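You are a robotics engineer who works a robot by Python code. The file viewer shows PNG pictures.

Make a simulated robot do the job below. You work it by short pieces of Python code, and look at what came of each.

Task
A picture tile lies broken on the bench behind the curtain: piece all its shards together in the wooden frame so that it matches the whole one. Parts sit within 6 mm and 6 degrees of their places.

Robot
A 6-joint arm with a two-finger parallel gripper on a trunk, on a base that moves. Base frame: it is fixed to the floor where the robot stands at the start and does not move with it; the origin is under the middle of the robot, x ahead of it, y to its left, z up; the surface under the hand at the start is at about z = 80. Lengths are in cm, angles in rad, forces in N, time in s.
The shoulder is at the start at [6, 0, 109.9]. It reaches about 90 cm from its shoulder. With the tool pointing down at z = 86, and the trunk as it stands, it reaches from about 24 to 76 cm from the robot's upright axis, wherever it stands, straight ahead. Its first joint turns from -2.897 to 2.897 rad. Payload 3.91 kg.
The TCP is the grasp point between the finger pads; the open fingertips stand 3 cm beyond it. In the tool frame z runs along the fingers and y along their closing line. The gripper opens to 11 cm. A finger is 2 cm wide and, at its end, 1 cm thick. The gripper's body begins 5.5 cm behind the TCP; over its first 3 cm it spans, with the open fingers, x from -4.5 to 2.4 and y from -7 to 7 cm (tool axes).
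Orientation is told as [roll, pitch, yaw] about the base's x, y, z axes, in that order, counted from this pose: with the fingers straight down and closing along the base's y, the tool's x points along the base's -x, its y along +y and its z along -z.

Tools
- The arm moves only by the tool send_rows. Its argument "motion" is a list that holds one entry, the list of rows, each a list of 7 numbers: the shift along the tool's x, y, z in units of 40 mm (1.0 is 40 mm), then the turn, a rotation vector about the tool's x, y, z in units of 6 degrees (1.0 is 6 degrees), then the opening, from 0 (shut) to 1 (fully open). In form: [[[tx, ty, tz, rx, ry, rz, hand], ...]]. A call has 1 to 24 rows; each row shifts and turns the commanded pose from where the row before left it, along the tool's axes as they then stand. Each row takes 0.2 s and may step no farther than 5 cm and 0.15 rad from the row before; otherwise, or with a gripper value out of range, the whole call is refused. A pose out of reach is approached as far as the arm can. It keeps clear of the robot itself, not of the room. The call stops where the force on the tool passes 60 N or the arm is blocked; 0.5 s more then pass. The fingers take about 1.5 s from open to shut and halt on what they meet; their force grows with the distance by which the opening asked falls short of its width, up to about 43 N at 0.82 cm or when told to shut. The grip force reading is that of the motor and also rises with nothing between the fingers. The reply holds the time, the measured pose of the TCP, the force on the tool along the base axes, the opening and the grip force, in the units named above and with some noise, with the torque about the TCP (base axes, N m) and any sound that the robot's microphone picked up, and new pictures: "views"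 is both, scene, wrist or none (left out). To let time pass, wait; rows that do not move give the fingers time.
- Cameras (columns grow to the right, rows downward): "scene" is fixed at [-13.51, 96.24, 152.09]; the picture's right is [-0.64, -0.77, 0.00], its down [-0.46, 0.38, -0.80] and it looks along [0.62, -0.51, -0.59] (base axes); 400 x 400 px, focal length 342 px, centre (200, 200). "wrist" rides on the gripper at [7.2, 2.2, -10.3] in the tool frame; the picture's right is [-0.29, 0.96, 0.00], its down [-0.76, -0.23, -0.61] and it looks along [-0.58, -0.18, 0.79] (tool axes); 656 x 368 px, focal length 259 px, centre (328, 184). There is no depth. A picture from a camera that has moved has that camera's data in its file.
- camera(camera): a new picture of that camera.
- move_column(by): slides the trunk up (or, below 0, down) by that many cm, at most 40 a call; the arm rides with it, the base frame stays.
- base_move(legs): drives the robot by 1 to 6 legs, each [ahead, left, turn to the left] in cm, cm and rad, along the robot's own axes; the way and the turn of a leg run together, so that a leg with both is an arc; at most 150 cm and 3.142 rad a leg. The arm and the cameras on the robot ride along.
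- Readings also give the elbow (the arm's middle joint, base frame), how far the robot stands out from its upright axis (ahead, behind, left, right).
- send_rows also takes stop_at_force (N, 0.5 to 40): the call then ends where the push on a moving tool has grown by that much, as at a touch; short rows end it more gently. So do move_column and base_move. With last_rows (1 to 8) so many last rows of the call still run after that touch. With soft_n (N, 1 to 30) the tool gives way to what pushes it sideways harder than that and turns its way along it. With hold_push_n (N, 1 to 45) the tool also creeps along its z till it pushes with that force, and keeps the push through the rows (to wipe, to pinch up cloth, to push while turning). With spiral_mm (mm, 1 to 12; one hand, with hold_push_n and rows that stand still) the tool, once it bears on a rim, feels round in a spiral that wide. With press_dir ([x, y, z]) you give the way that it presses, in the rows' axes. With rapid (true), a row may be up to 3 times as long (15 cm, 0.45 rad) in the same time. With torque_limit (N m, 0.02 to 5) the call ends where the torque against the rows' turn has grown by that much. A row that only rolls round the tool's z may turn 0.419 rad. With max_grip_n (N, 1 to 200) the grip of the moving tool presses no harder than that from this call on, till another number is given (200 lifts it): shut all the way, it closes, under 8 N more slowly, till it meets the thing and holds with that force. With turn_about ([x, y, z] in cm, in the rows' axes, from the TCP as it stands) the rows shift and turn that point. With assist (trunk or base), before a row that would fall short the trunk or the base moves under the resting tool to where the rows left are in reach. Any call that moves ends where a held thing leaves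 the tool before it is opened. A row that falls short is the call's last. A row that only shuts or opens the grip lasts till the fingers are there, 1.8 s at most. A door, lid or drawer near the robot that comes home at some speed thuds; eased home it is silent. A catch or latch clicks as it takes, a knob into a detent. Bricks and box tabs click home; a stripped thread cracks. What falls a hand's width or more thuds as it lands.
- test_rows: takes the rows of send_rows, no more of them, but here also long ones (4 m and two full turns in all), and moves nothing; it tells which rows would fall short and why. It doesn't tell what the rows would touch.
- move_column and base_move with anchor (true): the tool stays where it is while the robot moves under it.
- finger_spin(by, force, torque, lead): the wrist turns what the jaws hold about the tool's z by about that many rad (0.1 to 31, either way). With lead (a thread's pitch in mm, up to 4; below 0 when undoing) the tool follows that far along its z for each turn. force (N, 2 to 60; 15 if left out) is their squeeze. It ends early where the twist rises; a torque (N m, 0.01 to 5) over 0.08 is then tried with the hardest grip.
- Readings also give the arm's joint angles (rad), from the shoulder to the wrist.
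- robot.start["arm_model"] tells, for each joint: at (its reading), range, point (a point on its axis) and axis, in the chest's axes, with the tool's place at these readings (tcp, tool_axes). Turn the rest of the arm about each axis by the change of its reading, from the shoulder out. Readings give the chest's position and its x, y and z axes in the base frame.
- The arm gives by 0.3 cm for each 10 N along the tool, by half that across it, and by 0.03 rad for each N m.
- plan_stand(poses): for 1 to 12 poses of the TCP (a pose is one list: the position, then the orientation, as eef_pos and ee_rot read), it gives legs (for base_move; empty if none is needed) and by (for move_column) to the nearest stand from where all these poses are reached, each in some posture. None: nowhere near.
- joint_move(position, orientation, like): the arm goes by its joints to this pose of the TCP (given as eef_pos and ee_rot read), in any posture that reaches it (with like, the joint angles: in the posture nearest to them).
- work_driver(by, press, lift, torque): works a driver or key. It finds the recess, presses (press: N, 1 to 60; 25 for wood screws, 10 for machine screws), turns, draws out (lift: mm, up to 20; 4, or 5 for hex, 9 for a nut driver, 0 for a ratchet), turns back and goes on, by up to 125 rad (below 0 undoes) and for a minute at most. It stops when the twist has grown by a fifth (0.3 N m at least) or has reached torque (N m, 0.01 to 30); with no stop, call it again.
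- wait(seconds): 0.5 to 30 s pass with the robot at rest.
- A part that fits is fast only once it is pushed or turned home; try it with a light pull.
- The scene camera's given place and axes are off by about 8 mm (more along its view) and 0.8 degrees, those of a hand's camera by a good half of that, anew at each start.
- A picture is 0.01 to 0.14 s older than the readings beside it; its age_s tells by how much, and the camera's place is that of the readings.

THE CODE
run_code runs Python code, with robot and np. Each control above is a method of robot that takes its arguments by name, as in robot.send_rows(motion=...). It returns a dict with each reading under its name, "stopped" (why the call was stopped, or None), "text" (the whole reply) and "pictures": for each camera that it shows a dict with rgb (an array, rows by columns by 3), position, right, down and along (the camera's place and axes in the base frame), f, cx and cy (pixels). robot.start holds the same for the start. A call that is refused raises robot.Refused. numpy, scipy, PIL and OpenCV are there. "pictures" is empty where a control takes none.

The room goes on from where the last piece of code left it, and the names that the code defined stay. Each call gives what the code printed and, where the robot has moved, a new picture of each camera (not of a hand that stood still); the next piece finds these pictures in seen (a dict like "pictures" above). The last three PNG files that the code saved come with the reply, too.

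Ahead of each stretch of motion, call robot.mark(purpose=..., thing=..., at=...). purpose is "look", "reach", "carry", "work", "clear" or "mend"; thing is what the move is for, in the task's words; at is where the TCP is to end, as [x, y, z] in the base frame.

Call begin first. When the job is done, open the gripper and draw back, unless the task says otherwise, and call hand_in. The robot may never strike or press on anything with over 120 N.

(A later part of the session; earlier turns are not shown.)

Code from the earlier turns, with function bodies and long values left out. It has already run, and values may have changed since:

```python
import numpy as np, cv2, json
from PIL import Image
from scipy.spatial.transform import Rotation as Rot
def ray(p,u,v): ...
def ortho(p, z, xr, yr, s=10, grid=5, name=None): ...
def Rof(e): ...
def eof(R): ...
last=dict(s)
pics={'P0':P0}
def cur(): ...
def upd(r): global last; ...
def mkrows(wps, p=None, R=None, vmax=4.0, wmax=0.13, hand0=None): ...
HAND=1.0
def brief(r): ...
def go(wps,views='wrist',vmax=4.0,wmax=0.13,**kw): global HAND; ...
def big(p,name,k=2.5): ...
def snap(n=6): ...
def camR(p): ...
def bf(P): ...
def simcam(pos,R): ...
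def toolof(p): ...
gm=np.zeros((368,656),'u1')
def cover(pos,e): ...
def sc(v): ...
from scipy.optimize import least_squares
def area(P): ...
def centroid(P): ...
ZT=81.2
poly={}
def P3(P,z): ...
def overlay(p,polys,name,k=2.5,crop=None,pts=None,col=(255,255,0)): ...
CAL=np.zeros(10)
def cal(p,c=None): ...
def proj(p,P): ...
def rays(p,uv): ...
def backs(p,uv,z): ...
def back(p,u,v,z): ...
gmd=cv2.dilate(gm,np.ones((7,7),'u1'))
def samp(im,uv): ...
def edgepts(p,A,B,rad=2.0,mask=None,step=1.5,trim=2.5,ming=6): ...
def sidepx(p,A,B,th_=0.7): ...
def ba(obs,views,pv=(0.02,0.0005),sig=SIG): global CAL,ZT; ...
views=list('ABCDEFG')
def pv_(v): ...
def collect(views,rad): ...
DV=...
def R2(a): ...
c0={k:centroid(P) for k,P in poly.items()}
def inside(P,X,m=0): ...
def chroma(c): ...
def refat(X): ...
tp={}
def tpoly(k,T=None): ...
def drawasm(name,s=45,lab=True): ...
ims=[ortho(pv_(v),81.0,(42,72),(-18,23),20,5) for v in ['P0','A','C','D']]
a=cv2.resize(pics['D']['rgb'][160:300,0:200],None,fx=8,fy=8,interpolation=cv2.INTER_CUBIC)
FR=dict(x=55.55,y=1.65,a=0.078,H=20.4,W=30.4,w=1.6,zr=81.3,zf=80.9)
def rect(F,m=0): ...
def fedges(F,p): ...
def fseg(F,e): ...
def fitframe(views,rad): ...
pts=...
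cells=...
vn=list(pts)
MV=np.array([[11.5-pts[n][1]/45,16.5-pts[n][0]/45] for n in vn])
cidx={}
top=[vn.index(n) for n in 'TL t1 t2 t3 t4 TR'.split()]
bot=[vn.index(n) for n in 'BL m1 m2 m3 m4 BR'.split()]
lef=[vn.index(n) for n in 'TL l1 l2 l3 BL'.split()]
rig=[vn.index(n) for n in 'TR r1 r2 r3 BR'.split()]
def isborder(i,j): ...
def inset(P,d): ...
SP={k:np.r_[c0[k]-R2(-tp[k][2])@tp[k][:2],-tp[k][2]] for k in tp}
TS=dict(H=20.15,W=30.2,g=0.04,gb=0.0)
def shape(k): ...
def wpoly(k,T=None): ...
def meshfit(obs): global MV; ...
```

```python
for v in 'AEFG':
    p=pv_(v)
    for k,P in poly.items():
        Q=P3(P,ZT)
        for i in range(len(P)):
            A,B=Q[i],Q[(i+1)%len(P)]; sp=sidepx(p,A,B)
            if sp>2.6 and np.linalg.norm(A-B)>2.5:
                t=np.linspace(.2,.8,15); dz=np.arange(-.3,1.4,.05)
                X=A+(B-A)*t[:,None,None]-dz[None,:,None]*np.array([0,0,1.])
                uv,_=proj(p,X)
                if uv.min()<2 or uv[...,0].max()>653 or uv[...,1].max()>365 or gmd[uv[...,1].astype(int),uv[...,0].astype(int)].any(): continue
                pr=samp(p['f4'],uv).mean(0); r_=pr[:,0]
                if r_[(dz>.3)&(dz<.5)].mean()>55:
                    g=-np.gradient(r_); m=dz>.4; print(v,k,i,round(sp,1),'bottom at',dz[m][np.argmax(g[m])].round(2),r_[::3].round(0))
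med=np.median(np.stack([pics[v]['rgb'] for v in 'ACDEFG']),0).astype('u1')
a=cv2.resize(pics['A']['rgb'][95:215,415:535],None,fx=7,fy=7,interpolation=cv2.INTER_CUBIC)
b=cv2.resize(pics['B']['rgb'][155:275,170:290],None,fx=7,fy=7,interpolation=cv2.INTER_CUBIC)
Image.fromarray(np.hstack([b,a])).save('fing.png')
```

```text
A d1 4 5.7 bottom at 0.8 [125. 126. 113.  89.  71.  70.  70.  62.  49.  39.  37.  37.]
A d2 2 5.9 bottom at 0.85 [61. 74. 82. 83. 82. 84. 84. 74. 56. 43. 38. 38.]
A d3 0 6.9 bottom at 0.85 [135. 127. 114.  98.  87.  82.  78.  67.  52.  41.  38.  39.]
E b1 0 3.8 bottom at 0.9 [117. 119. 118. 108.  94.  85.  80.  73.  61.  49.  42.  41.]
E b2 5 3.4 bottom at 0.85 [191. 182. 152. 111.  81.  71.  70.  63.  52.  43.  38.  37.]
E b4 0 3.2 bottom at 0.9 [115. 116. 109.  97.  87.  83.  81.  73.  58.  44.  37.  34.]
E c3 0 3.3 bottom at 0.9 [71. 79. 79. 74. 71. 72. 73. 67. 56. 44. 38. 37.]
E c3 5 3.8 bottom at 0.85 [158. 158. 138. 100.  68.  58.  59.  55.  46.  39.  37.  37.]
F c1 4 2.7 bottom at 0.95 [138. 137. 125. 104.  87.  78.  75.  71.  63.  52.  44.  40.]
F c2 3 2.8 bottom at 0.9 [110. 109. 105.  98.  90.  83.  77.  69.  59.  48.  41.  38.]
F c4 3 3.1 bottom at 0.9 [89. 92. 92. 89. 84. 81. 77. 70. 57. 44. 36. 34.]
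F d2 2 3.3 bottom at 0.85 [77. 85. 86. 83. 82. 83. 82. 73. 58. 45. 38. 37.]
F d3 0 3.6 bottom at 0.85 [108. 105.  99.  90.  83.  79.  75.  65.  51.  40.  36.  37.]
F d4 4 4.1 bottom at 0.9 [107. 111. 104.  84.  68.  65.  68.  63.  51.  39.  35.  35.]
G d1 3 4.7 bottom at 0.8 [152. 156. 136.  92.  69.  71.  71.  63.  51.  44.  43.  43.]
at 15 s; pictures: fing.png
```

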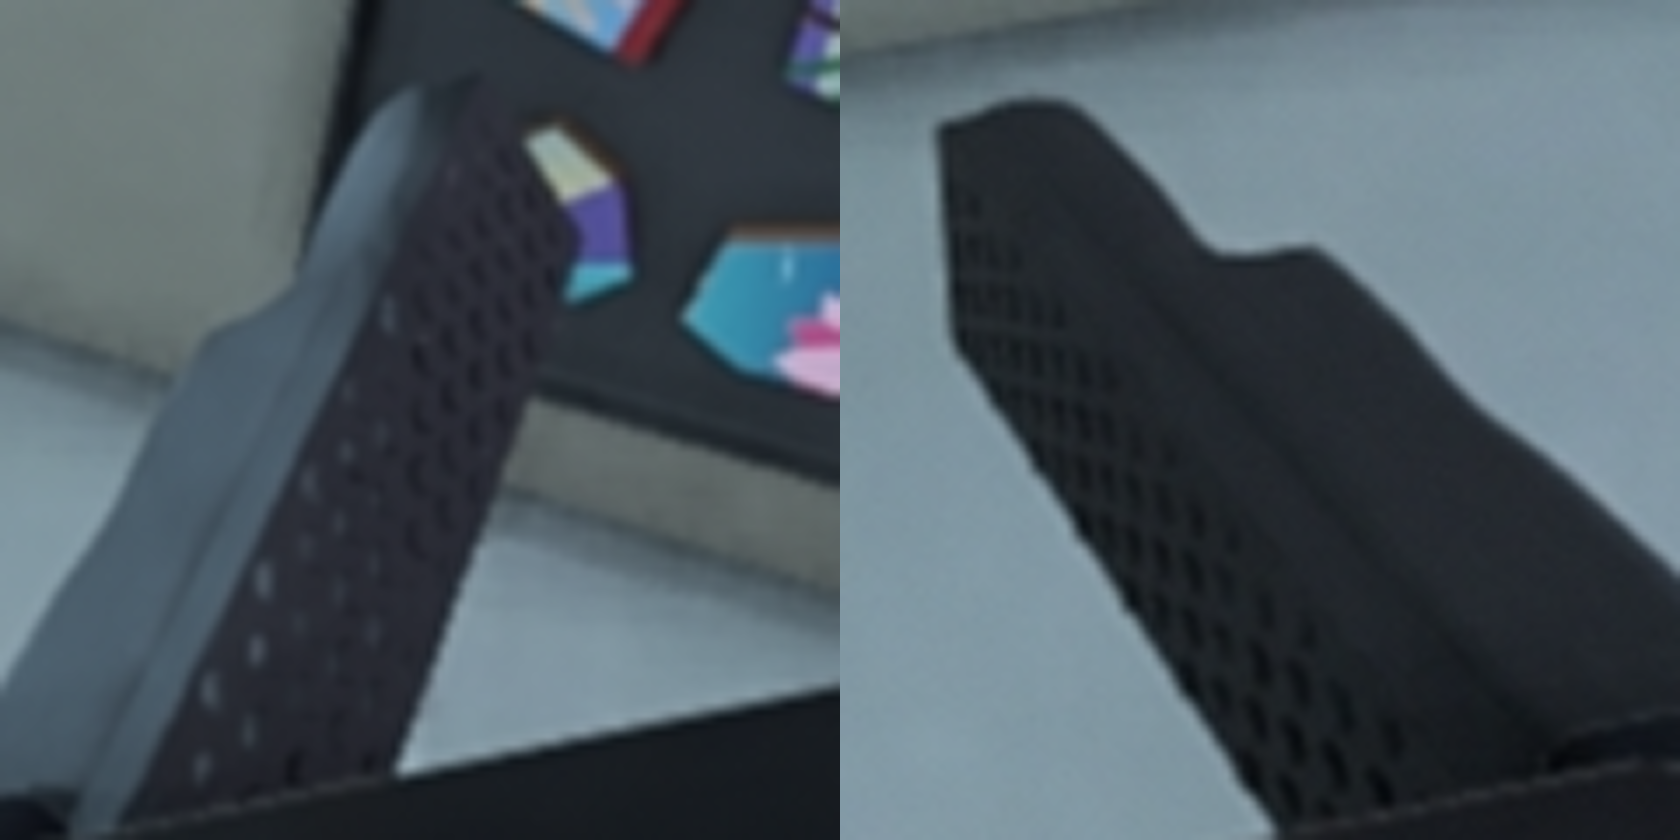

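```python
def TT(p,e): 
    T=np.eye(4); T[:3,:3]=Rof(e) if np.ndim(e)==1 else e; T[:3,3]=p; return T
reads={'P0':([45.82,-8.12,110.95],[0,0,0]),'A':([51.94,5.04,112.1],[-0.003,-0.551,0.3]),'B':([43.95,49.88,114.91],[0.001,0.05,0.853]),'C':([24.72,22.08,112.17],[0.002,0.28,0.297]),'D':([29.03,65.81,112.16],[0.001,0.279,0.305]),'E':([43.24,61.47,96.68],[-0.001,0.121,0.51]),'F':([55.33,60.65,97.06],[0.002,0.085,0.488]),'G':([64.68,71.72,97.61],[0,0.147,0.669])}
tg={'A':([52,5,112],[0,-.55,.3]),'B':([44,50,115],[0,.05,.85]),'C':([25,22,112],[0,.28,.3]),'E':([43.2,61.3,96.9],[0,.12,.51]),'F':([55.2,60.5,96.8],[0,.08,.49]),'G':([64.7,71.9,97.6],[0,.15,.67])}
seq=['P0','A','B','C','D','E','F','G']
Tc=TT(*toolof(pics['P0']))
for a,b in zip(seq,seq[1:]):
    Tm=TT(*toolof(pics[b])); Tp=TT(*toolof(pics[a]))
    if b=='D': Tc=Tm@np.linalg.inv(Tp)@Tc; continue
    rel=np.linalg.inv(TT(*reads[a]))@TT(*tg[b]); Tc=Tc@rel; T2=Tp@rel
    print(b,'from cmd',(Tm[:3,3]-Tc[:3,3]).round(2),Rot.from_matrix(Tm[:3,:3]@Tc[:3,:3].T).as_rotvec().round(4),'from meas',(Tm[:3,3]-T2[:3,3]).round(2),Rot.from_matrix(Tm[:3,:3]@T2[:3,:3].T).as_rotvec().round(4),'read-cam',(Tm[:3,:3].T@(np.array(reads[b][0])-Tm[:3,3])).round(2))
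fp=np.array([(428.7,113.0),(431.0,144.0),(239.2,165.2),(253.6,188.0)])
def ff(x):
    c=CAL.copy(); c[3:6]=x[:3]; p=cal({'tool':(np.zeros(3),np.eye(3))},c)
    return (proj(p,[[x[3],5.505,3],[-x[3],5.505,3],[x[3],-5.505,3],[-x[3],-5.505,3]])[0]-fp).ravel()
o=least_squares(ff,[0,0,0,1]); print(o.x.round(3),o.fun.round(2),CAL.round(4))
print(robot.test_rows(motion=[[[0,0,0,0,0,0,1]]]))
```

```text
A from cmd [-0.04  0.03  0.21] [-0.0028 -0.0051  0.002 ] from meas [-0.04  0.03  0.21] [-0.0028 -0.0051  0.002 ] read-cam [ 0.09  0.06 -0.15]
B from cmd [-0.1  -0.    0.19] [-0.0022 -0.001   0.0029] from meas [ 0.05 -0.02  0.15] [0.0007 0.0042 0.0009] read-cam [0.1  0.03 0.1 ]
C from cmd [-0.34  0.05  0.18] [ 0.0004 -0.0014  0.0003] from meas [-0.32  0.11 -0.05] [ 0.0025 -0.0005 -0.0026] read-cam [ 0.13 -0.03 -0.07]
E from cmd [-0.18  0.28  0.08] [ 0.0011 -0.0003 -0.002 ] from meas [ 0.14  0.22 -0.12] [ 0.0007  0.0011 -0.0023] read-cam [ 0.21 -0.01 -0.02]
F from cmd [-0.24  0.29  0.42] [-0.0012  0.0013 -0.0018] from meas [-0.06  0.03  0.34] [-0.0023  0.0016  0.0001] read-cam [-0.02  0.01  0.01]
G from cmd [-0.26  0.19  0.4 ] [ 0.001  -0.0001 -0.002 ] from meas [-0.05 -0.08  0.01] [ 0.0023 -0.0014 -0.0002] read-cam [ 0.   -0.11  0.04]
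[ 0.361 -0.221  0.315  0.934] [-0.08 -0.14 -0.13 -0.68  0.11  0.13  0.13  0.81] [-0.0004  0.0031  0.0044  0.3255 -0.1056  0.1324  0.2812 -0.0001 -0.0658  0.047 ]
{'stopped': None, 'text': 'every row is in reach', 'every row is in reach': '', 'pictures': {}}
at 15 s; pictures: scene, wrist
```

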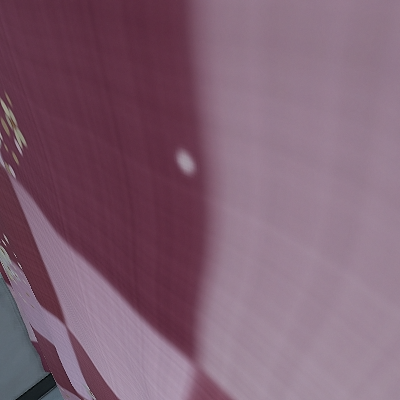

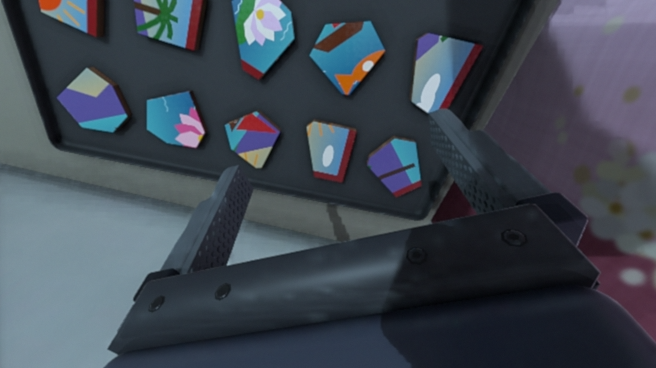

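```python
for i in range(4):
    r=upd(robot.wait(seconds=0.5)); q=robot.camera(camera='wrist')['pictures']['wrist']; t_,R_=toolof(q)
    sh=cv2.phaseCorrelate(pics['G']['rgb'][:110,60:420,1].astype('f4'),q['rgb'][:110,60:420,1].astype('f4'),cv2.createHanningWindow((360,110),cv2.CV_32F))[0]
    print(r['t'],r['eef_pos'],r['ee_rot'],r['joint angles'],r['chest position'],'| cam',t_.round(3),eof(R_).round(4),np.round(sh,2),r['ft_force'])
print(r['text'])
```

```text
15.5 [64.68, 71.73, 97.6] [0.0, 0.144, 0.667] [-0.478, 1.124, 0.0, 0.667, -0.026, 1.492, -0.18] [4.65, 43.8, 109.86] | cam [64.628 71.823 97.631] [0.0011 0.1429 0.6705] [-0.36 -0.45] [0.0, 0.0, 0.0]
16.0 [64.7, 71.74, 97.58] [0.0, 0.144, 0.667] [-0.478, 1.126, 0.0, 0.665, -0.026, 1.492, -0.18] [4.65, 43.8, 109.86] | cam [64.638 71.831 97.621] [0.0009 0.1429 0.6705] [-0.39 -0.49] [0.1, 0.6, 0.5]
16.5 [64.7, 71.74, 97.58] [0.0, 0.144, 0.667] [-0.478, 1.124, 0.0, 0.665, -0.026, 1.492, -0.18] [4.65, 43.8, 109.86] | cam [64.638 71.831 97.621] [0.0009 0.1429 0.6704] [-0.34 -0.46] [-0.2, 0.5, -0.2]
17.0 [64.7, 71.74, 97.58] [0.0, 0.144, 0.667] [-0.478, 1.124, 0.0, 0.665, -0.026, 1.492, -0.18] [4.65, 43.8, 109.86] | cam [64.639 71.832 97.622] [0.0009 0.1428 0.6705] [-0.46 -0.59] [0.0, -0.6, 0.4]
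t: 17.0
eef_pos: [64.7, 71.74, 97.58]
ee_rot: [0.0, 0.144, 0.667]
ft_force: [0.0, -0.6, 0.4]
mean force: [0.28, 0.37, -0.02]
ft_torque: [0.0, -0.01, 0.03]
gripper_width: 11.01
grip_force: 0.1
joint angles: [-0.478, 1.124, 0.0, 0.665, -0.026, 1.492, -0.18]
elbow: [38.19, 58.43, 128.43]
trunk travel left (down, up): [-53.9, 5.1]
robot x, y, heading: [4.64, 43.66, 0.002]
stands out: [68.3, 29.6, 35.0, 29.6]
chest position: [4.65, 43.8, 109.86]
chest axes: [[1.0, 0.0061, -0.0011], [-0.0061, 1.0, -0.0012], [0.0011, 0.0012, 1.0]]
at 17 s; pictures: scene, wrist
```

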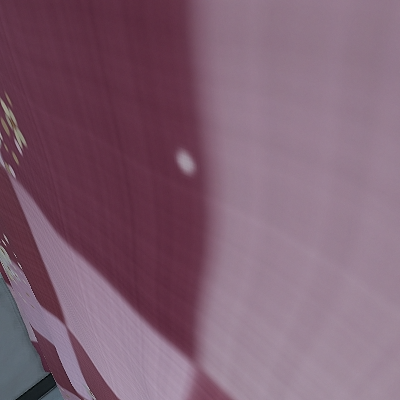

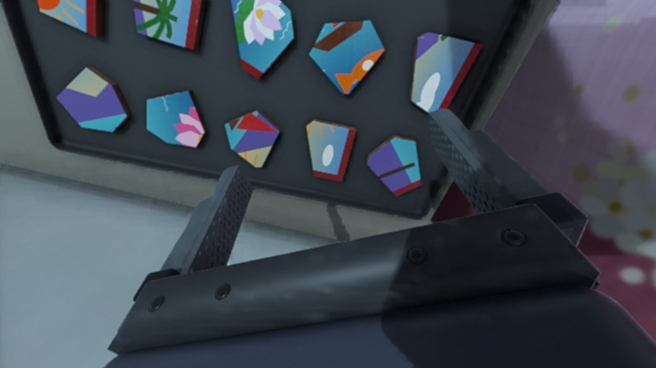

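```python
def wrap(a): return (a+np.pi)%(2*np.pi)-np.pi
def clipx(P,x0,x1):
    out=P
    for sg,c in ((1,x0),(-1,-x1)):
        Q=[]
        for a,b in zip(out,np.roll(out,-1,0)):
            da,db=sg*a[0]-c,sg*b[0]-c
            if da>=0: Q.append(a)
            if da*db<0: Q.append(a+(b-a)*da/(da-db))
        out=np.array(Q)
        if len(out)==0: return out
    return out
def segdist(X,P):
    A=P; B=np.roll(P,-1,0); e=B-A; t=np.clip(((X[:,None]-A)*e).sum(-1)/(e*e).sum(-1),0,1)
    return np.linalg.norm(X[:,None]-A-t[...,None]*e,axis=-1).min(1)
def pdist(P,Q):
    if area(P)<0: P=P[::-1]
    if area(Q)<0: Q=Q[::-1]
    d=min(segdist(P,Q).min(),segdist(Q,P).min())
    return -d if inside(P,Q).any() or inside(Q,P).any() else d
def fingers(c,yaw,op,th_=1.1):
    return [np.array([[-1,sg*op/2],[1,sg*op/2],[1,sg*(op/2+th_)],[-1,sg*(op/2+th_)]])@R2(yaw).T+c for sg in(1,-1)]
HW=0.93
def grasps(k):
    S=shape(k); cm=centroid(S); out=[]
    for i in range(len(S)):
        A,B=S[i],S[(i+1)%len(S)]; L=np.linalg.norm(B-A); a=np.arctan2(*(B-A)[::-1])
        if L<0.8: continue
        Q=(S-cm)@R2(a); xa,xb=Q[i,0],Q[(i+1)%len(S),0]; best=None
        for s_ in np.arange(-2,2.01,.05):
            C_=clipx(Q,s_-HW,s_+HW)
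            if len(C_)<3: continue
            lo,hi=max(xa,s_-HW),min(xb,s_+HW)
            if hi-lo<.7: continue
            j=np.argmax(C_[:,1]); top_=C_[j]; mar=min(top_[0]-lo,hi-top_[0])
            pm=HW-abs(top_[0]-s_)
            sl=0
            if pm<1e-6:
                T_=C_[C_[:,1]>Q[i,1]+2]; T_=T_[np.argsort(-T_[:,1])]; sl=abs(np.arctan2(T_[0,1]-T_[1,1],abs(T_[0,0]-T_[1,0])))
            cost=abs(s_)*.6+abs(top_[0])*.3+(2*HW-(hi-lo))*.8+(max(0,.6-mar)*2 if pm>1e-6 else (.3+sl*7+max(0,-mar)*5))
            if best is None or cost<best['cost']:
                best=dict(k=k,cost=cost,edge=i,a=a,s=s_,w=top_[1]-Q[i,1],c=cm+R2(a)@[s_,(top_[1]+Q[i,1])/2],mar=mar,sl=sl,ov=hi-lo,vx=top_[0])
        if best:
            T=SP[k]; c=R2(T[2])@best['c']+T[:2]; F_=fingers(c,best['a']+T[2],best['w']+1.0)
            best['clr']=sorted([(round(min(pdist(f,poly[o]) for f in F_),2),o) for o in poly if o!=k])[:2]
            out.append(best)
    return sorted(out,key=lambda g:g['cost'])
GR={k:grasps(k) for k in cells}
for k in GR:
    for g in GR[k][:3]:
        ys=wrap(g['a']+SP[k][2]); yt=wrap(g['a']+FR['a'])
        print(k,'cost %.2f w %.2f s %.2f vx %.2f mar %.2f sl %.0f ov %.1f'%(g['cost'],g['w'],g['s'],g['vx'],g['mar'],np.degrees(g['sl']),g['ov']),'yawS %.2f yawT %.2f'%(ys,yt),[(float(a),b) for a,b in g['clr']])
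for R_ in (67,68,69,69.5,70,70.5):
    print(R_,robot.test_rows(motion=[mkrows([([10.6+R_*np.cos(.5),43.85+R_*np.sin(.5),z],Rof([0,0,.5]),1.0) for z in (90,84)],vmax=40,wmax=1)])['text'][:150])
```

```text
Traceback (most recent call last):
  File "code26", line 49, in <module>
    GR={k:grasps(k) for k in cells}
          ~~~~~~^^^
  File "code26", line 40, in grasps
    T_=C_[C_[:,1]>Q[i,1]+2]; T_=T_[np.argsort(-T_[:,1])]; sl=abs(np.arctan2(T_[0,1]-T_[1,1],abs(T_[0,0]-T_[1,0])))
                                                                                    ~~^^^^^
IndexError: index 1 is out of bounds for axis 0 with size 1
at 17 s; pictures: none, as the robot has not moved
```

```python
def grasps(k):
    S=shape(k); cm=centroid(S); out=[]
    for i in range(len(S)):
        A,B=S[i],S[(i+1)%len(S)]; L=np.linalg.norm(B-A); a=np.arctan2(*(B-A)[::-1])
        if L<0.8: continue
        Q=(S-cm)@R2(a); xa,xb=Q[i,0],Q[(i+1)%len(S),0]; best=None
        for s_ in np.arange(-2,2.01,.05):
            C_=clipx(Q,s_-HW,s_+HW)
            if len(C_)<3: continue
            lo,hi=max(xa,s_-HW),min(xb,s_+HW)
            if hi-lo<.7: continue
            j=np.argmax(C_[:,1]); top_=C_[j]; mar=min(top_[0]-lo,hi-top_[0])
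            pm=HW-abs(top_[0]-s_)
            sl=0
            if pm<1e-6:
                T_=C_[C_[:,1]>Q[i,1]+2]; T_=T_[np.argsort(-T_[:,1])]
                if len(T_)<2: continue
                sl=abs(np.arctan2(T_[0,1]-T_[1,1],abs(T_[0,0]-T_[1,0])))
            cost=abs(s_)*.6+abs(top_[0])*.3+(2*HW-(hi-lo))*.8+(max(0,.6-mar)*2 if pm>1e-6 else (.3+sl*7+max(0,-mar)*5))
            if best is None or cost<best['cost']:
                best=dict(k=k,cost=cost,edge=i,a=a,s=s_,w=top_[1]-Q[i,1],c=cm+R2(a)@[s_,(top_[1]+Q[i,1])/2],mar=mar,sl=sl,ov=hi-lo,vx=top_[0])
        if best:
            T=SP[k]; c=R2(T[2])@best['c']+T[:2]; F_=fingers(c,best['a']+T[2],best['w']+1.0)
            best['clr']=sorted([(round(min(pdist(f,poly[o]) for f in F_),2),o) for o in poly if o!=k])[:2]
            out.append(best)
    return sorted(out,key=lambda g:g['cost'])
GR={k:grasps(k) for k in cells}
for k in GR:
    for g in GR[k][:3]:
        ys=wrap(g['a']+SP[k][2]); yt=wrap(g['a']+FR['a'])
        print(k,'cost %.2f w %.2f s %.2f vx %.2f mar %.2f sl %.0f ov %.1f'%(g['cost'],g['w'],g['s'],g['vx'],g['mar'],np.degrees(g['sl']),g['ov']),'yawS %.2f yawT %.2f'%(ys,yt),[(float(a),b) for a,b in g['clr']])
for R_ in (67,68,69,69.5,70,70.5):
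    print(R_,robot.test_rows(motion=[mkrows([([10.6+R_*np.cos(.5),43.85+R_*np.sin(.5),z],Rof([0,0,.5]),1.0) for z in (90,84)],vmax=40,wmax=1)])['text'][:150])
```

```text
c2 cost 1.53 w 6.15 s -1.60 vx -1.91 mar 0.62 sl 0 ov 1.9 yawS 0.15 yawT -1.29 [(0.86, 'c3'), (1.16, 'c1')]
c2 cost 1.54 w 5.39 s 0.00 vx -0.93 mar 0.00 sl 8 ov 1.9 yawS 1.66 yawT 0.22 [(2.73, 'd2'), (2.76, 'b2')]
c2 cost 1.54 w 5.39 s 0.00 vx 0.93 mar -0.00 sl 8 ov 1.9 yawS -1.62 yawT -3.06 [(2.79, 'd2'), (2.89, 'b2')]
c5 cost 1.22 w 7.29 s 1.25 vx 1.56 mar 0.62 sl 0 ov 1.9 yawS 1.39 yawT -0.13 [(1.62, 'd5'), (2.99, 'b5')]
c5 cost 1.44 w 7.40 s -1.50 vx -1.80 mar 0.63 sl 0 ov 1.9 yawS -1.39 yawT -2.92 [(1.23, 'd5'), (2.75, 'b5')]
c5 cost 1.62 w 5.82 s 1.70 vx 2.00 mar 0.63 sl 0 ov 1.9 yawS -3.10 yawT 1.66 [(1.04, 'c4'), (3.8, 'b4')]
a3 cost 0.13 w 6.29 s -0.05 vx -0.35 mar 0.63 sl 0 ov 1.9 yawS 3.08 yawT 0.28 [(0.17, 'a2'), (0.55, 'a4')]
a3 cost 0.66 w 6.81 s -0.30 vx -0.75 mar 0.48 sl 0 ov 1.9 yawS 0.40 yawT -2.39 [(-0.0, 'a4'), (0.22, 'a2')]
a3 cost 1.35 w 5.84 s 1.40 vx 1.70 mar 0.63 sl 0 ov 1.9 yawS -1.83 yawT 1.66 [(2.01, 'a2'), (3.41, 'b3')]
c1 cost 1.35 w 5.51 s 1.40 vx 1.71 mar 0.62 sl 0 ov 1.9 yawS 3.09 yawT 1.66 [(1.35, 'c2'), (4.43, 'b1')]
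c1 cost 1.53 w 5.81 s -1.60 vx -1.91 mar 0.62 sl 0 ov 1.9 yawS -1.43 yawT -2.86 [(1.58, 'd1'), (3.21, 'c2')]
c1 cost 1.72 w 5.37 s 0.00 vx -0.93 mar -0.00 sl 9 ov 1.9 yawS 0.11 yawT -1.32 [(1.52, 'c2'), (5.96, 'd1')]
d4 cost 0.62 w 6.57 s 0.00 vx -0.93 mar -0.00 sl 0 ov 1.9 yawS 1.73 yawT 0.09 [(1.86, 'c4'), (4.8, 'd5')]
d4 cost 0.62 w 6.57 s 0.00 vx 0.93 mar 0.00 sl 0 ov 1.9 yawS -1.41 yawT -3.06 [(1.86, 'c4'), (4.78, 'd5')]
d4 cost 1.76 w 5.34 s -1.85 vx -2.15 mar 0.63 sl 0 ov 1.9 yawS 0.49 yawT -1.16 [(1.45, 'd3'), (1.46, 'd5')]
d5 cost 0.51 w 6.98 s -0.45 vx -0.78 mar 0.60 sl 0 ov 1.9 yawS -0.46 yawT 0.28 [(1.64, 'd4'), (4.03, 'c5')]
d5 cost 0.91 w 5.66 s 0.90 vx 1.23 mar 0.60 sl 0 ov 1.9 yawS -2.48 yawT -1.75 [(0.64, 'd4'), (2.66, 'c5')]
d5 cost 0.95 w 5.68 s -0.95 vx -1.27 mar 0.61 sl 0 ov 1.9 yawS 1.12 yawT 1.85 [(1.46, 'c5'), (1.94, 'd4')]
d1 cost 0.10 w 6.61 s 0.00 vx 0.32 mar 0.61 sl 0 ov 1.9 yawS 1.78 yawT -1.83 [(1.69, 'c1'), (4.59, 'd2')]
d1 cost 0.11 w 6.86 s 0.05 vx 0.19 mar 0.79 sl 0 ov 1.8 yawS -1.92 yawT 0.75 [(2.08, 'c1'), (3.26, 'd2')]
d1 cost 0.48 w 6.59 s -0.40 vx -0.74 mar 0.59 sl 0 ov 1.9 yawS 0.75 yawT -2.86 [(1.47, 'd2'), (3.34, 'c1')]
d3 cost 0.00 w 5.53 s 0.00 vx -0.01 mar 0.92 sl 0 ov 1.9 yawS 2.99 yawT 1.82 [(0.71, 'd2'), (2.62, 'd4')]
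d3 cost 0.47 w 5.94 s -0.40 vx -0.73 mar 0.60 sl 0 ov 1.9 yawS 0.44 yawT -0.73 [(0.93, 'd2'), (1.44, 'd4')]
d3 cost 0.51 w 6.05 s 0.45 vx 0.78 mar 0.60 sl 0 ov 1.9 yawS -0.81 yawT -1.97 [(2.7, 'd2'), (3.34, 'c3')]
b2 cost 0.23 w 5.55 s 0.15 vx 0.47 mar 0.61 sl 0 ov 1.9 yawS -0.62 yawT -1.84 [(1.66, 'b3'), (2.23, 'b1')]
b2 cost 0.53 w 5.99 s -0.45 vx -0.79 mar 0.59 sl 0 ov 1.9 yawS 1.48 yawT 0.27 [(2.45, 'a2'), (2.94, 'c2')]
b2 cost 0.61 w 5.76 s -0.55 vx -0.89 mar 0.59 sl 0 ov 1.9 yawS 3.03 yawT 1.82 [(1.35, 'b1'), (1.35, 'b3')]
a5 cost 0.90 w 6.80 s -0.90 vx -1.21 mar 0.62 sl 0 ov 1.9 yawS 1.99 yawT 1.98 [(2.95, 'b5'), (3.34, 'a4')]
a5 cost 1.13 w 6.95 s 1.15 vx 1.48 mar 0.60 sl 0 ov 1.9 yawS -1.72 yawT -1.73 [(1.63, 'a4'), (2.8, 'b4')]
a5 cost 1.36 w 5.75 s 1.40 vx 1.73 mar 0.60 sl 0 ov 1.9 yawS 0.10 yawT 0.09 [(0.69, 'a4'), (4.8, 'b5')]
b4 cost 0.59 w 6.25 s -0.55 vx -0.86 mar 0.62 sl 0 ov 1.9 yawS -1.09 yawT -1.09 [(1.74, 'c4'), (3.44, 'a4')]
b4 cost 0.95 w 6.55 s 0.95 vx 1.27 mar 0.61 sl 0 ov 1.9 yawS 1.39 yawT 1.39 [(2.33, 'a4'), (2.52, 'c4')]
b4 cost 1.38 w 5.42 s -1.40 vx -1.74 mar 0.59 sl 0 ov 1.9 yawS -3.06 yawT -3.06 [(1.12, 'b3'), (2.17, 'b5')]
d2 cost 0.04 w 6.19 s 0.00 vx 0.12 mar 0.81 sl 0 ov 1.9 yawS 0.03 yawT 1.31 [(0.61, 'd1'), (0.62, 'd3')]
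d2 cost 0.18 w 6.37 s -0.10 vx -0.40 mar 0.63 sl 0 ov 1.9 yawS -2.62 yawT -1.34 [(0.24, 'd1'), (0.98, 'd3')]
d2 cost 0.28 w 6.33 s -0.05 vx 0.33 mar 0.53 sl 0 ov 1.8 yawS 2.86 yawT -2.14 [(0.95, 'd1'), (1.27, 'd3')]
c4 cost 0.04 w 6.23 s 0.00 vx -0.13 mar 0.80 sl 0 ov 1.9 yawS -1.13 yawT 1.17 [(1.7, 'd4'), (3.15, 'b4')]
c4 cost 0.41 w 5.95 s -0.35 vx -0.67 mar 0.61 sl 0 ov 1.9 yawS 1.12 yawT -2.86 [(2.07, 'b4'), (2.89, 'c5')]
c4 cost 0.41 w 5.66 s 0.35 vx 0.67 mar 0.61 sl 0 ov 1.9 yawS 2.84 yawT -1.14 [(0.96, 'c3'), (2.58, 'c5')]
a2 cost 0.27 w 6.31 s -0.20 vx -0.51 mar 0.62 sl 0 ov 1.9 yawS 1.70 yawT 1.30 [(2.56, 'b2'), (3.86, 'a1')]
a2 cost 0.54 w 5.97 s 0.50 vx 0.80 mar 0.63 sl 0 ov 1.9 yawS -0.55 yawT -0.94 [(1.47, 'a1'), (1.79, 'a3')]
a2 cost 0.54 w 6.39 s 0.50 vx 0.81 mar 0.62 sl 0 ov 1.9 yawS 0.31 yawT -0.09 [(0.16, 'a3'), (0.63, 'a1')]
c3 cost 0.01 w 5.79 s 0.00 vx -0.02 mar 0.91 sl 0 ov 1.9 yawS 2.70 yawT 1.41 [(0.6, 'c2'), (0.99, 'c4')]
c3 cost 0.25 w 6.93 s -0.10 vx -0.45 mar 0.57 sl 0 ov 1.9 yawS -1.94 yawT 3.05 [(2.79, 'b3'), (2.85, 'd3')]
c3 cost 0.28 w 5.30 s 0.20 vx 0.52 mar 0.61 sl 0 ov 1.9 yawS 0.39 yawT -0.90 [(0.19, 'c4'), (1.66, 'c2')]
a4 cost 0.67 w 6.82 s 0.00 vx -0.93 mar 0.00 sl 1 ov 1.9 yawS -3.01 yawT 0.10 [(0.42, 'a3'), (0.71, 'a5')]
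a4 cost 0.67 w 6.82 s 0.00 vx 0.93 mar -0.00 sl 1 ov 1.9 yawS 0.12 yawT -3.06 [(0.43, 'a3'), (0.71, 'a5')]
a4 cost 1.06 w 5.51 s 1.05 vx 1.39 mar 0.59 sl 0 ov 1.9 yawS 1.69 yawT -1.49 [(2.88, 'b4'), (3.47, 'a5')]
b5 cost 1.15 w 5.18 s 0.00 vx -0.93 mar -0.00 sl 5 ov 1.9 yawS -0.95 yawT 0.18 [(2.71, 'c5'), (3.11, 'b4')]
b5 cost 1.15 w 5.18 s 0.00 vx 0.93 mar 0.00 sl 5 ov 1.9 yawS 2.11 yawT -3.04 [(2.73, 'c5'), (3.21, 'a5')]
b5 cost 1.39 w 4.73 s 1.45 vx 1.75 mar 0.63 sl 0 ov 1.9 yawS -2.62 yawT -1.49 [(1.23, 'b4'), (4.65, 'a5')]
a1 cost 0.32 w 7.41 s 0.25 vx 0.57 mar 0.61 sl 0 ov 1.9 yawS -2.15 yawT 0.89 [(2.31, 'b1'), (2.88, 'a2')]
a1 cost 0.65 w 6.90 s 0.00 vx -0.93 mar -0.00 sl 1 ov 1.9 yawS 0.28 yawT -2.96 [(0.61, 'a2'), (5.07, 'b1')]
a1 cost 0.65 w 6.90 s 0.00 vx 0.93 mar -0.00 sl 1 ov 1.9 yawS -2.87 yawT 0.17 [(0.62, 'a2'), (5.11, 'b1')]
b3 cost 0.15 w 6.23 s 0.05 vx 0.38 mar 0.60 sl 0 ov 1.9 yawS 0.25 yawT -1.49 [(0.9, 'b2'), (1.16, 'b4')]
b3 cost 0.59 w 7.05 s 0.55 vx 0.88 mar 0.60 sl 0 ov 1.9 yawS 2.75 yawT 1.02 [(0.63, 'b2'), (1.46, 'b4')]
b3 cost 0.65 w 6.34 s 0.00 vx 0.93 mar 0.00 sl 1 ov 1.9 yawS 1.89 yawT 0.16 [(1.77, 'c3'), (2.7, 'a3')]
b1 cost 0.01 w 6.13 s 0.00 vx -0.04 mar 0.89 sl 0 ov 1.9 yawS 2.00 yawT 2.24 [(1.26, 'a1'), (3.91, 'b2')]
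b1 cost 0.99 w 4.59 s 1.00 vx 1.30 mar 0.63 sl 0 ov 1.9 yawS -0.15 yawT 0.09 [(1.54, 'b2'), (5.26, 'c2')]
b1 cost 1.09 w 4.56 s 0.00 vx -0.93 mar -0.00 sl 4 ov 1.9 yawS 3.06 yawT -2.98 [(1.37, 'b2'), (4.67, 'a1')]
67 every row is in reach
68 every row is in reach
69 every row is in reach
69.5 every row is in reach
70 every row is in reach
70.5 would fall short: row 1, 2 (row 1: joint 3 at its end (1 is at the shoulder); short by 1.0 cm and 0.017 rad; no clear posture reaches the last pose fr
at 17 s; pictures: scene, wrist
```

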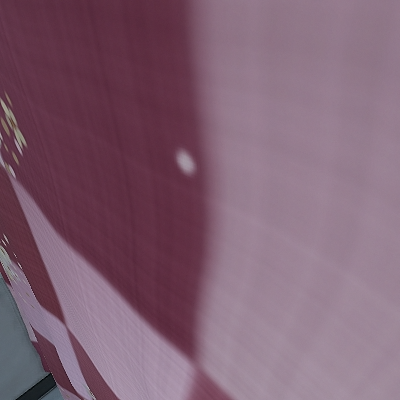

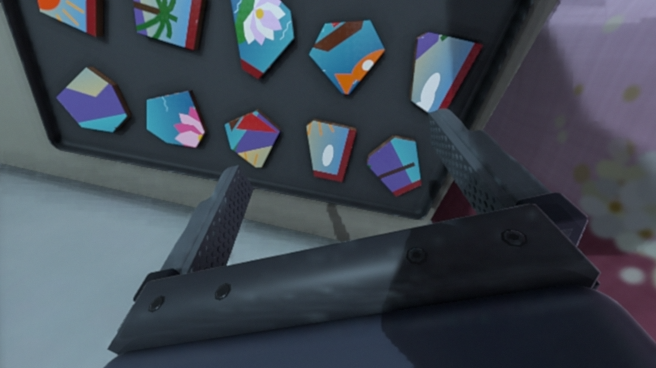

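```python
CAL[3:6]=[0.35,-0.2,0.26]; CAL[6:]=0
LOG=[]
def look(n=4):
    p=snap(n); p.pop('all'); p['op']=last['gripper_width']; p['t']=last['t']; p['f4']=p['rgb'].astype('f4'); return p
def path(p0,Ra,p1,Rb,h0=0,h1=0,vmax=4.6,wmax=0.145,nmin=3,ramp=2.5):
    p0=np.array(p0,float); p1=np.array(p1,float)
    t=np.linspace(0,1,400)[:,None]; up=np.array([0,0,1.])
    B=(1-t)**3*p0+3*(1-t)**2*t*(p0+h0*up)+3*(1-t)*t**2*(p1+h1*up)+t**3*p1
    sm=(3*t**2-2*t**3)[:,0]
    ea,eb=eof(Ra),np.array(Rb,float); ang=np.linalg.norm(eb-ea)
    d=np.r_[0,np.cumsum(np.maximum(np.linalg.norm(np.diff(B,axis=0),axis=1)/vmax,np.diff(sm)*ang/wmax)+1e-9)]
    n=nmin
    while True:
        i=np.arange(n)+.5; w=np.minimum(1,np.minimum(i,n-i)/ramp)
        if w.sum()>=d[-1]: break
        n+=1
    u=np.interp(np.cumsum(w)/w.sum()*d[-1],d,np.arange(400))
    return [(np.array([np.interp(x,np.arange(400),B[:,j]) for j in range(3)]),Rof(ea+(eb-ea)*np.interp(x,np.arange(400),sm))) for x in u]
def torows(p,R,pts,hand):
    rows=[]
    for i,(q,Q) in enumerate(pts):
        h=hand[i] if np.ndim(hand) else hand
        rows.append([float(x) for x in list(R.T@(q-p)/4)+list(Rot.from_matrix(R.T@Q).as_rotvec()/np.radians(6))+[h]]); p,R=q,Q
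    return rows
def send(rows,**kw):
    global HAND
    for i in range(0,len(rows),24):
        r=upd(robot.send_rows(motion=[rows[i:i+24]],views='none',**kw))
        if r['stopped']: break
    HAND=rows[-1][6]; return r
def still(n,h=None): return [[0,0,0,0,0,0,float(HAND if h is None else h)]]*n
def line(r): print('t',r['t'],r['stopped'],r['eef_pos'],r['ee_rot'],'F',r.get('mean force',r['ft_force']),'w',r['gripper_width'],r['grip_force'],r.get('sound',''))
body=np.array([(255,920),(295,880),(270,872),(365,700),(568,660),(1195,535),(1340,508),(1500,680),(1495,715),(1545,750),(1640,850),(1640,920)])/2.5
def gmask(op,dil=3):
    m=np.zeros((368,656),'u1'); cv2.fillPoly(m,[body.round().astype('i4')],1); p=cal({'tool':(np.zeros(3),np.eye(3))})
    for sg in(1,-1):
        for (hx,y1,z0,z1) in [(.98,1.05,0,3.0),(1.1,1.9,-5.5,1.0),(1.3,2.2,-5.5,-2),(1.5,2.4,-6,-4)]:
            X=np.array([[x,sg*(op/2+y),z] for x in(-hx,hx) for y in(0,y1) for z in(z0,z1)])
            cv2.fillConvexPoly(m,cv2.convexHull(proj(p,X)[0].round().astype('i4')),1)
    return cv2.dilate(m,np.ones((2*dil+1,)*2,'u1'))
print('mask check',(gm&~gmask(11.01)).sum(),(gmask(11.01,0)&~gm).sum())
k='d5'; g=GR[k][0]; T=SP[k]; c=R2(T[2])@g['c']+T[:2]; yaw=wrap(g['a']+T[2])
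t_,R_=toolof(robot.camera(camera='wrist')['pictures']['wrist'])
goal=np.r_[c,86.3]; pts=path(t_,R_,goal,[0,0,yaw],0,3); op=(g['w']+1.3)/11
rows=torows(t_,R_,pts,op)+still(3,op); print(len(rows),goal,yaw,robot.test_rows(motion=[rows])['text'])
robot.mark(purpose='reach',thing='shard',at=[float(x) for x in goal])
r=send(rows); line(r)
pics['H']=look(); t_,R_=toolof(pics['H']); print(t_.round(2),eof(R_).round(4))
overlay(cal(pics['H']),[P3(P,81.05) for P in poly.values()],'h.png')
```

```text
mask check 0 12504
14 [68.18613661 81.67847013 86.3       ] -0.45572544524161707 every row is in reach
t 19.9 None [68.09, 81.65, 86.2] [-0.003, -0.003, -0.458] F [0.03, -0.03, 0.14] w 8.31 0.1 
[68.2  81.63 86.09] [-0.0051 -0.0045 -0.4567]
at 20 s; pictures: scene, wrist, h.png
```

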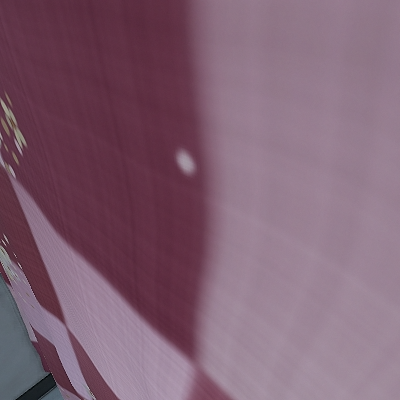

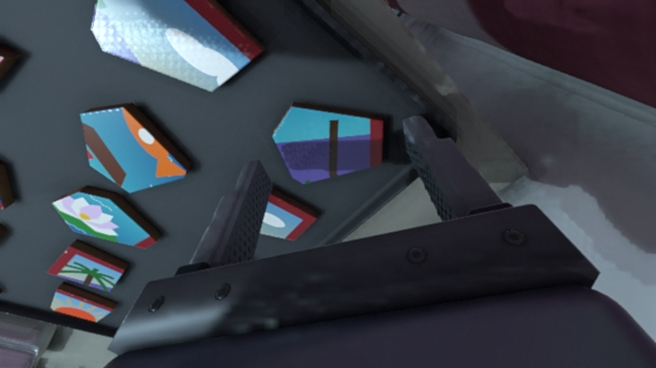

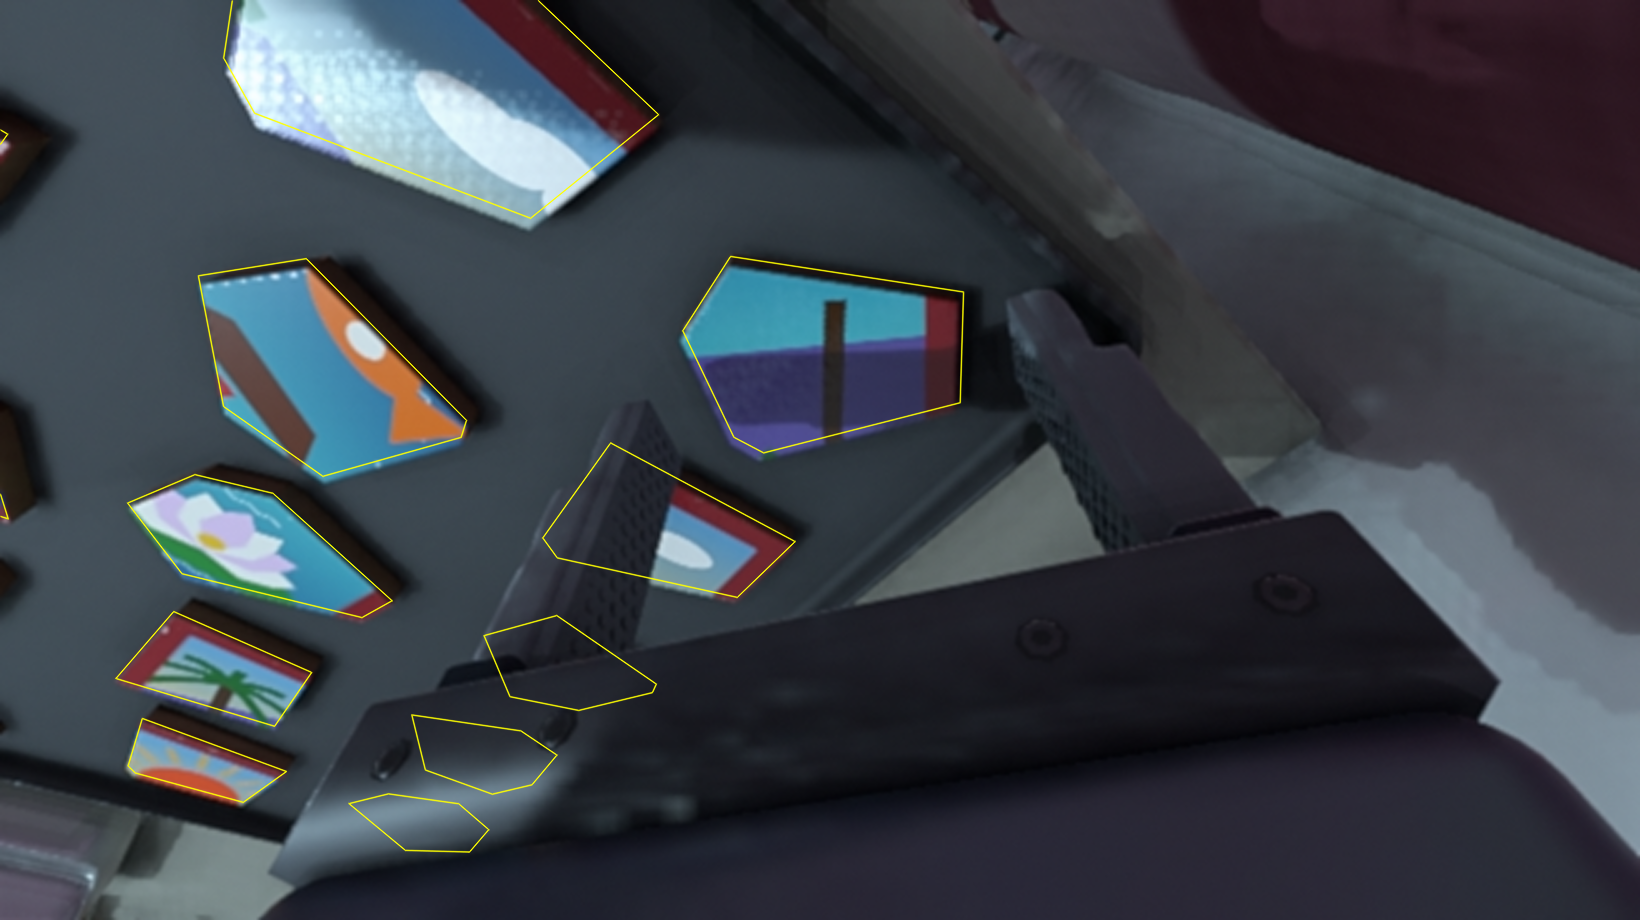

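```python
def maskof(v):
    p=pics[v]
    if 'mask' not in p: p['mask']=gmd if p.get('op',11.01)>10.9 else gmask(p['op'])
    return p['mask']
onmat={v:set(cells) for v in 'ABCDEFGH'}
def collect(views,rad):
    obs=[]
    for v in views:
        p=pv_(v); m=maskof(v)
        for k,P in poly.items():
            if k not in onmat[v]: continue
            Q=P3(P,ZT)
            for i in range(len(P)):
                A,B=Q[i],Q[(i+1)%len(P)]
                uv,g=edgepts(p,A,B,rad,mask=m,step=2)
                if len(uv)>=2:
                    sp=sidepx(p,A,B)
                    w=np.clip(g/35,.2,1)*(1 if sp<0.2 else .5)
                    obs.append((v,k,i,uv,w,sp,p['f']/((((A+B)/2)-p['position'])@p['along'])))
    return obs
BI=[.26,.43]
def rob(r): return np.sign(r)*np.sqrt(2*np.log1p(r*r/2))
def locate(p0,items,rads=(5,2.5,1.5,1.2),mask=None,pri=(.15,.004),d0=None,show=True):
    """items: list of (A,B,weight,bias) 3D edges of static things. returns corrected camera"""
    t,R=toolof(p0); d=np.zeros(6) if d0 is None else d0
    mask=gmask(p0['op']) if mask is None else mask
    mk=lambda d:cal(dict(p0,tool=(t+d[:3],Rot.from_rotvec(d[3:]).as_matrix()@R)))
    for rad in rads:
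        p=mk(d); U=[];E=[]
        for A,B,w,b in items:
            uv,g=edgepts(p,A,B,rad,mask=mask,step=2)
            if len(uv)>=3: U.append(uv); E.append(np.c_[np.tile(np.r_[A,B,b],(len(uv),1)),w*np.clip(g/35,.2,1)])
        U=np.concatenate(U); E=np.concatenate(E)
        def f(x):
            p=mk(x); r=lineres(p,U,E[:,:3],E[:,3:6])-E[:,6]
            return np.r_[rob(r*E[:,7]/(.25*max(1,rad/1.5)))*.5,x/np.repeat(pri,3)]
        o=least_squares(f,d,x_scale=np.repeat(pri,3)); d=o.x
    if show: print('locate',d.round(4),'n',len(U),'rms',np.sqrt(np.mean(o.fun[:-6]**2)).round(3),'sd',np.sqrt(np.diag(np.linalg.inv(o.jac.T@o.jac))).round(4))
    p=mk(d); p['d']=d; return p
def lineres(p,U,A,B):
    # signed pixel distance, positive outside (right of A->B seen from above)
    n=np.cross(A-p['position'],B-p['position']); r=rays(p,U)
    return p['f']*(n*r).sum(1)/np.hypot(n@p['right'],n@p['down'])
def shard_items(p,k,Q):
    out=[]; ii=cidx[k]
    for i in range(len(Q)):
        A,B=Q[i],Q[(i+1)%len(Q)]; sp=sidepx(p,A,B); b=isborder(ii[i],ii[(i+1)%len(Q)])
        out.append((A,B,1 if sp<.15 else (.25 if b else .6),BI[0] if sp<.15 else BI[1]))
    return out
p=cal(pics['H']); A,B=P3(poly['d5'],ZT)[:2]; e=(B-A); print('sign',lineres(p,proj(p,[(A+B)/2+.02*np.array([e[1],-e[0],0])])[0],A[None],B[None]))
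```

```text
sign [1.85784389]
at 20 s; pictures: none, as the robot has not moved
```

```python
ZT=81.05
p=cal(pics['H']); items=sum([shard_items(p,k,P3(poly[k],ZT)) for k in poly],[])
q=locate(pics['H'],items); DV['H']=q['d']
fp=np.array([(428.7,113.0),(431.0,144.0),(239.2,165.2),(253.6,188.0)])
def gba(obs,pv=(.1,.003)):
    global MV,CAL,ZT,BI
    ks=list(cells); nV=len(MV); vs=sorted(set(o[0] for o in obs)); D={}
    for v in vs:
        rows=[]
        for _,k,i,uv,w,sp,sc_ in [o for o in obs if o[0]==v]:
            i0,i1=cidx[k][i],cidx[k][(i+1)%len(cidx[k])]; b=isborder(i0,i1)
            rows.append(np.c_[uv,w*(0.25 if (b and sp>0.15) else 1),np.tile([ks.index(k),i0,i1,sp>=.15],(len(uv),1))])
        a=np.concatenate(rows); D[v]=(a[:,:2],a[:,2],*a[:,3:].astype(int).T,toolof(pics[v]))
    n0=14; n1=n0+6*len(vs); n2=n1+2*nV
    def un(x):
        V=x[n1:n2].reshape(-1,2).copy(); V[top,0]=x[0]/2; V[bot,0]=-x[0]/2; V[lef,1]=x[1]/2; V[rig,1]=-x[1]/2
        return V,x[n2:].reshape(-1,3)
    def f(x):
        V,T=un(x); c=np.r_[x[6:12],x[13],0,0,0]; out=[]
        for j,v in enumerate(vs):
            U,w,ki,i0,i1,sd,(t,R)=D[v]; d=x[n0+6*j:n0+6*j+6]
            p=cal({'tool':(t+d[:3],Rot.from_rotvec(d[3:]).as_matrix()@R)},c)
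            e=V[i1]-V[i0]; e/=np.linalg.norm(e,axis=1)[:,None]; nn=np.c_[-e[:,1],e[:,0]]*x[2]
            tt=T[ki]; cs,sn=np.cos(tt[:,2]),np.sin(tt[:,2])
            W_=lambda Y:np.c_[cs*Y[:,0]-sn*Y[:,1]+tt[:,0],sn*Y[:,0]+cs*Y[:,1]+tt[:,1],np.full(len(Y),x[5])]
            r=lineres(p,U,W_(V[i0]+nn),W_(V[i1]+nn))-x[3:5][sd]
            out.append(rob(r*w/.25)*.5)
        p=cal({'tool':(np.zeros(3),np.eye(3))},c); h=x[12]
        fr=(proj(p,[[h,5.505,3],[-h,5.505,3],[h,-5.505,3],[-h,-5.505,3]])[0]-fp).ravel()/.8
        return np.concatenate(out+[fr,x[6:12]/np.repeat([.008,.4],3),x[13:14]/.3,x[n0:n1]/np.tile(np.repeat(pv,3),len(vs)),(x[n1:n2]-MV.ravel())/.5,x[3:5]/.3])
    x0=np.r_[TS['H'],TS['W'],TS['g'],BI,ZT,CAL[:6],.93,CAL[6],np.concatenate([DV.get(v,np.zeros(6)) for v in vs]),MV.ravel(),np.concatenate([SP[k] for k in ks])]
    o=least_squares(f,x0,x_scale='jac',max_nfev=15); x=o.x
    MV,T=un(x); TS.update(H=x[0],W=x[1],g=x[2],gb=x[2]); BI=list(x[3:5]); ZT=x[5]; CAL=np.r_[x[6:12],x[13],0,0,0]
    for k,t in zip(ks,T): SP[k]=t; poly[k]=wpoly(k)
    for j,v in enumerate(vs): DV[v]=x[n0+6*j:n0+6*j+6]
    n=sum(len(d[0]) for d in D.values())
    print(x[:n0].round(4),'\n sd',np.sqrt(np.diag(np.linalg.inv(o.jac.T@o.jac)))[:n0].round(4),np.sqrt(np.mean(o.fun[:n]**2)).round(3),n,o.fun[n:n+8].round(2))
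views=list('ABCDEFGH')
obs=collect(views,1.5); gba(obs)
obs=collect(views,1.2); gba(obs)
for v in DV: print(v,DV[v].round(4))
im=[]
for v in 'GH':
    o_=ortho(pv_(v),80.4,(60,80),(72,92),40,2)
    g=grasps('d5')[0]; T=SP['d5']; c=R2(T[2])@g['c']+T[:2]
    for f_ in fingers(c,g['a']+T[2],8.3,1.0)+[poly['d5']]:
        cv2.polylines(o_,[np.c_[(92-f_[:,1])*40,(80-f_[:,0])*40].astype('i4')],True,(0,255,0),1)
    im.append(np.clip(o_.astype(float)*1.8,0,255).astype('u1'))
Image.fromarray(np.hstack(im)).save('h2.png')
overlay(pv_('H'),[P3(P,ZT) for P in poly.values()],'h.png')
```

```text
locate [-0.1388  0.2596  0.0507  0.0024 -0.0001  0.0025] n 740 rms 0.256 sd [0.0074 0.0051 0.0095 0.0003 0.0008 0.0003]
[20.2681 30.2649  0.078   0.347   0.4349 81.0802 -0.0008  0.0037  0.0039  0.3878 -0.2277  0.2893  0.9378  0.1366] 
 sd [0.127  0.173  0.0172 0.0513 0.0543 0.078  0.0014 0.0014 0.0016 0.0412 0.032  0.0555 0.0261 0.2725] 0.223 4758 [-0.24 -0.03 -0.33 -0.7   0.57 -0.03  0.58  0.86]
[20.2305 30.217   0.0729  0.3411  0.438  81.0849 -0.001   0.0038  0.0039  0.391  -0.227   0.2897  0.9379  0.1597] 
 sd [0.1249 0.1704 0.0169 0.051  0.0534 0.0777 0.0014 0.0014 0.0016 0.0411 0.0319 0.0555 0.0261 0.2704] 0.211 4880 [-0.24 -0.02 -0.34 -0.69  0.57 -0.04  0.58  0.85]
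A [-0.0333 -0.0641 -0.057   0.0006  0.0029 -0.0008]
B [ 0.0356  0.0638 -0.072  -0.0009 -0.0001  0.0003]
C [ 0.044   0.0057  0.0356  0.0015 -0.0011 -0.0011]
D [ 0.0573  0.0535  0.0557  0.0012 -0.0018 -0.0007]
E [-0.045  -0.1131  0.067  -0.0016 -0.0016  0.0013]
F [ 0.0047  0.0189 -0.0629  0.0004 -0.0002 -0.0015]
G [ 0.0289 -0.0415 -0.039  -0.0007 -0.0004 -0.0006]
H [-0.092   0.0771  0.0727  0.0019 -0.      0.0018]
at 20 s; pictures: h2.png, h.png
```

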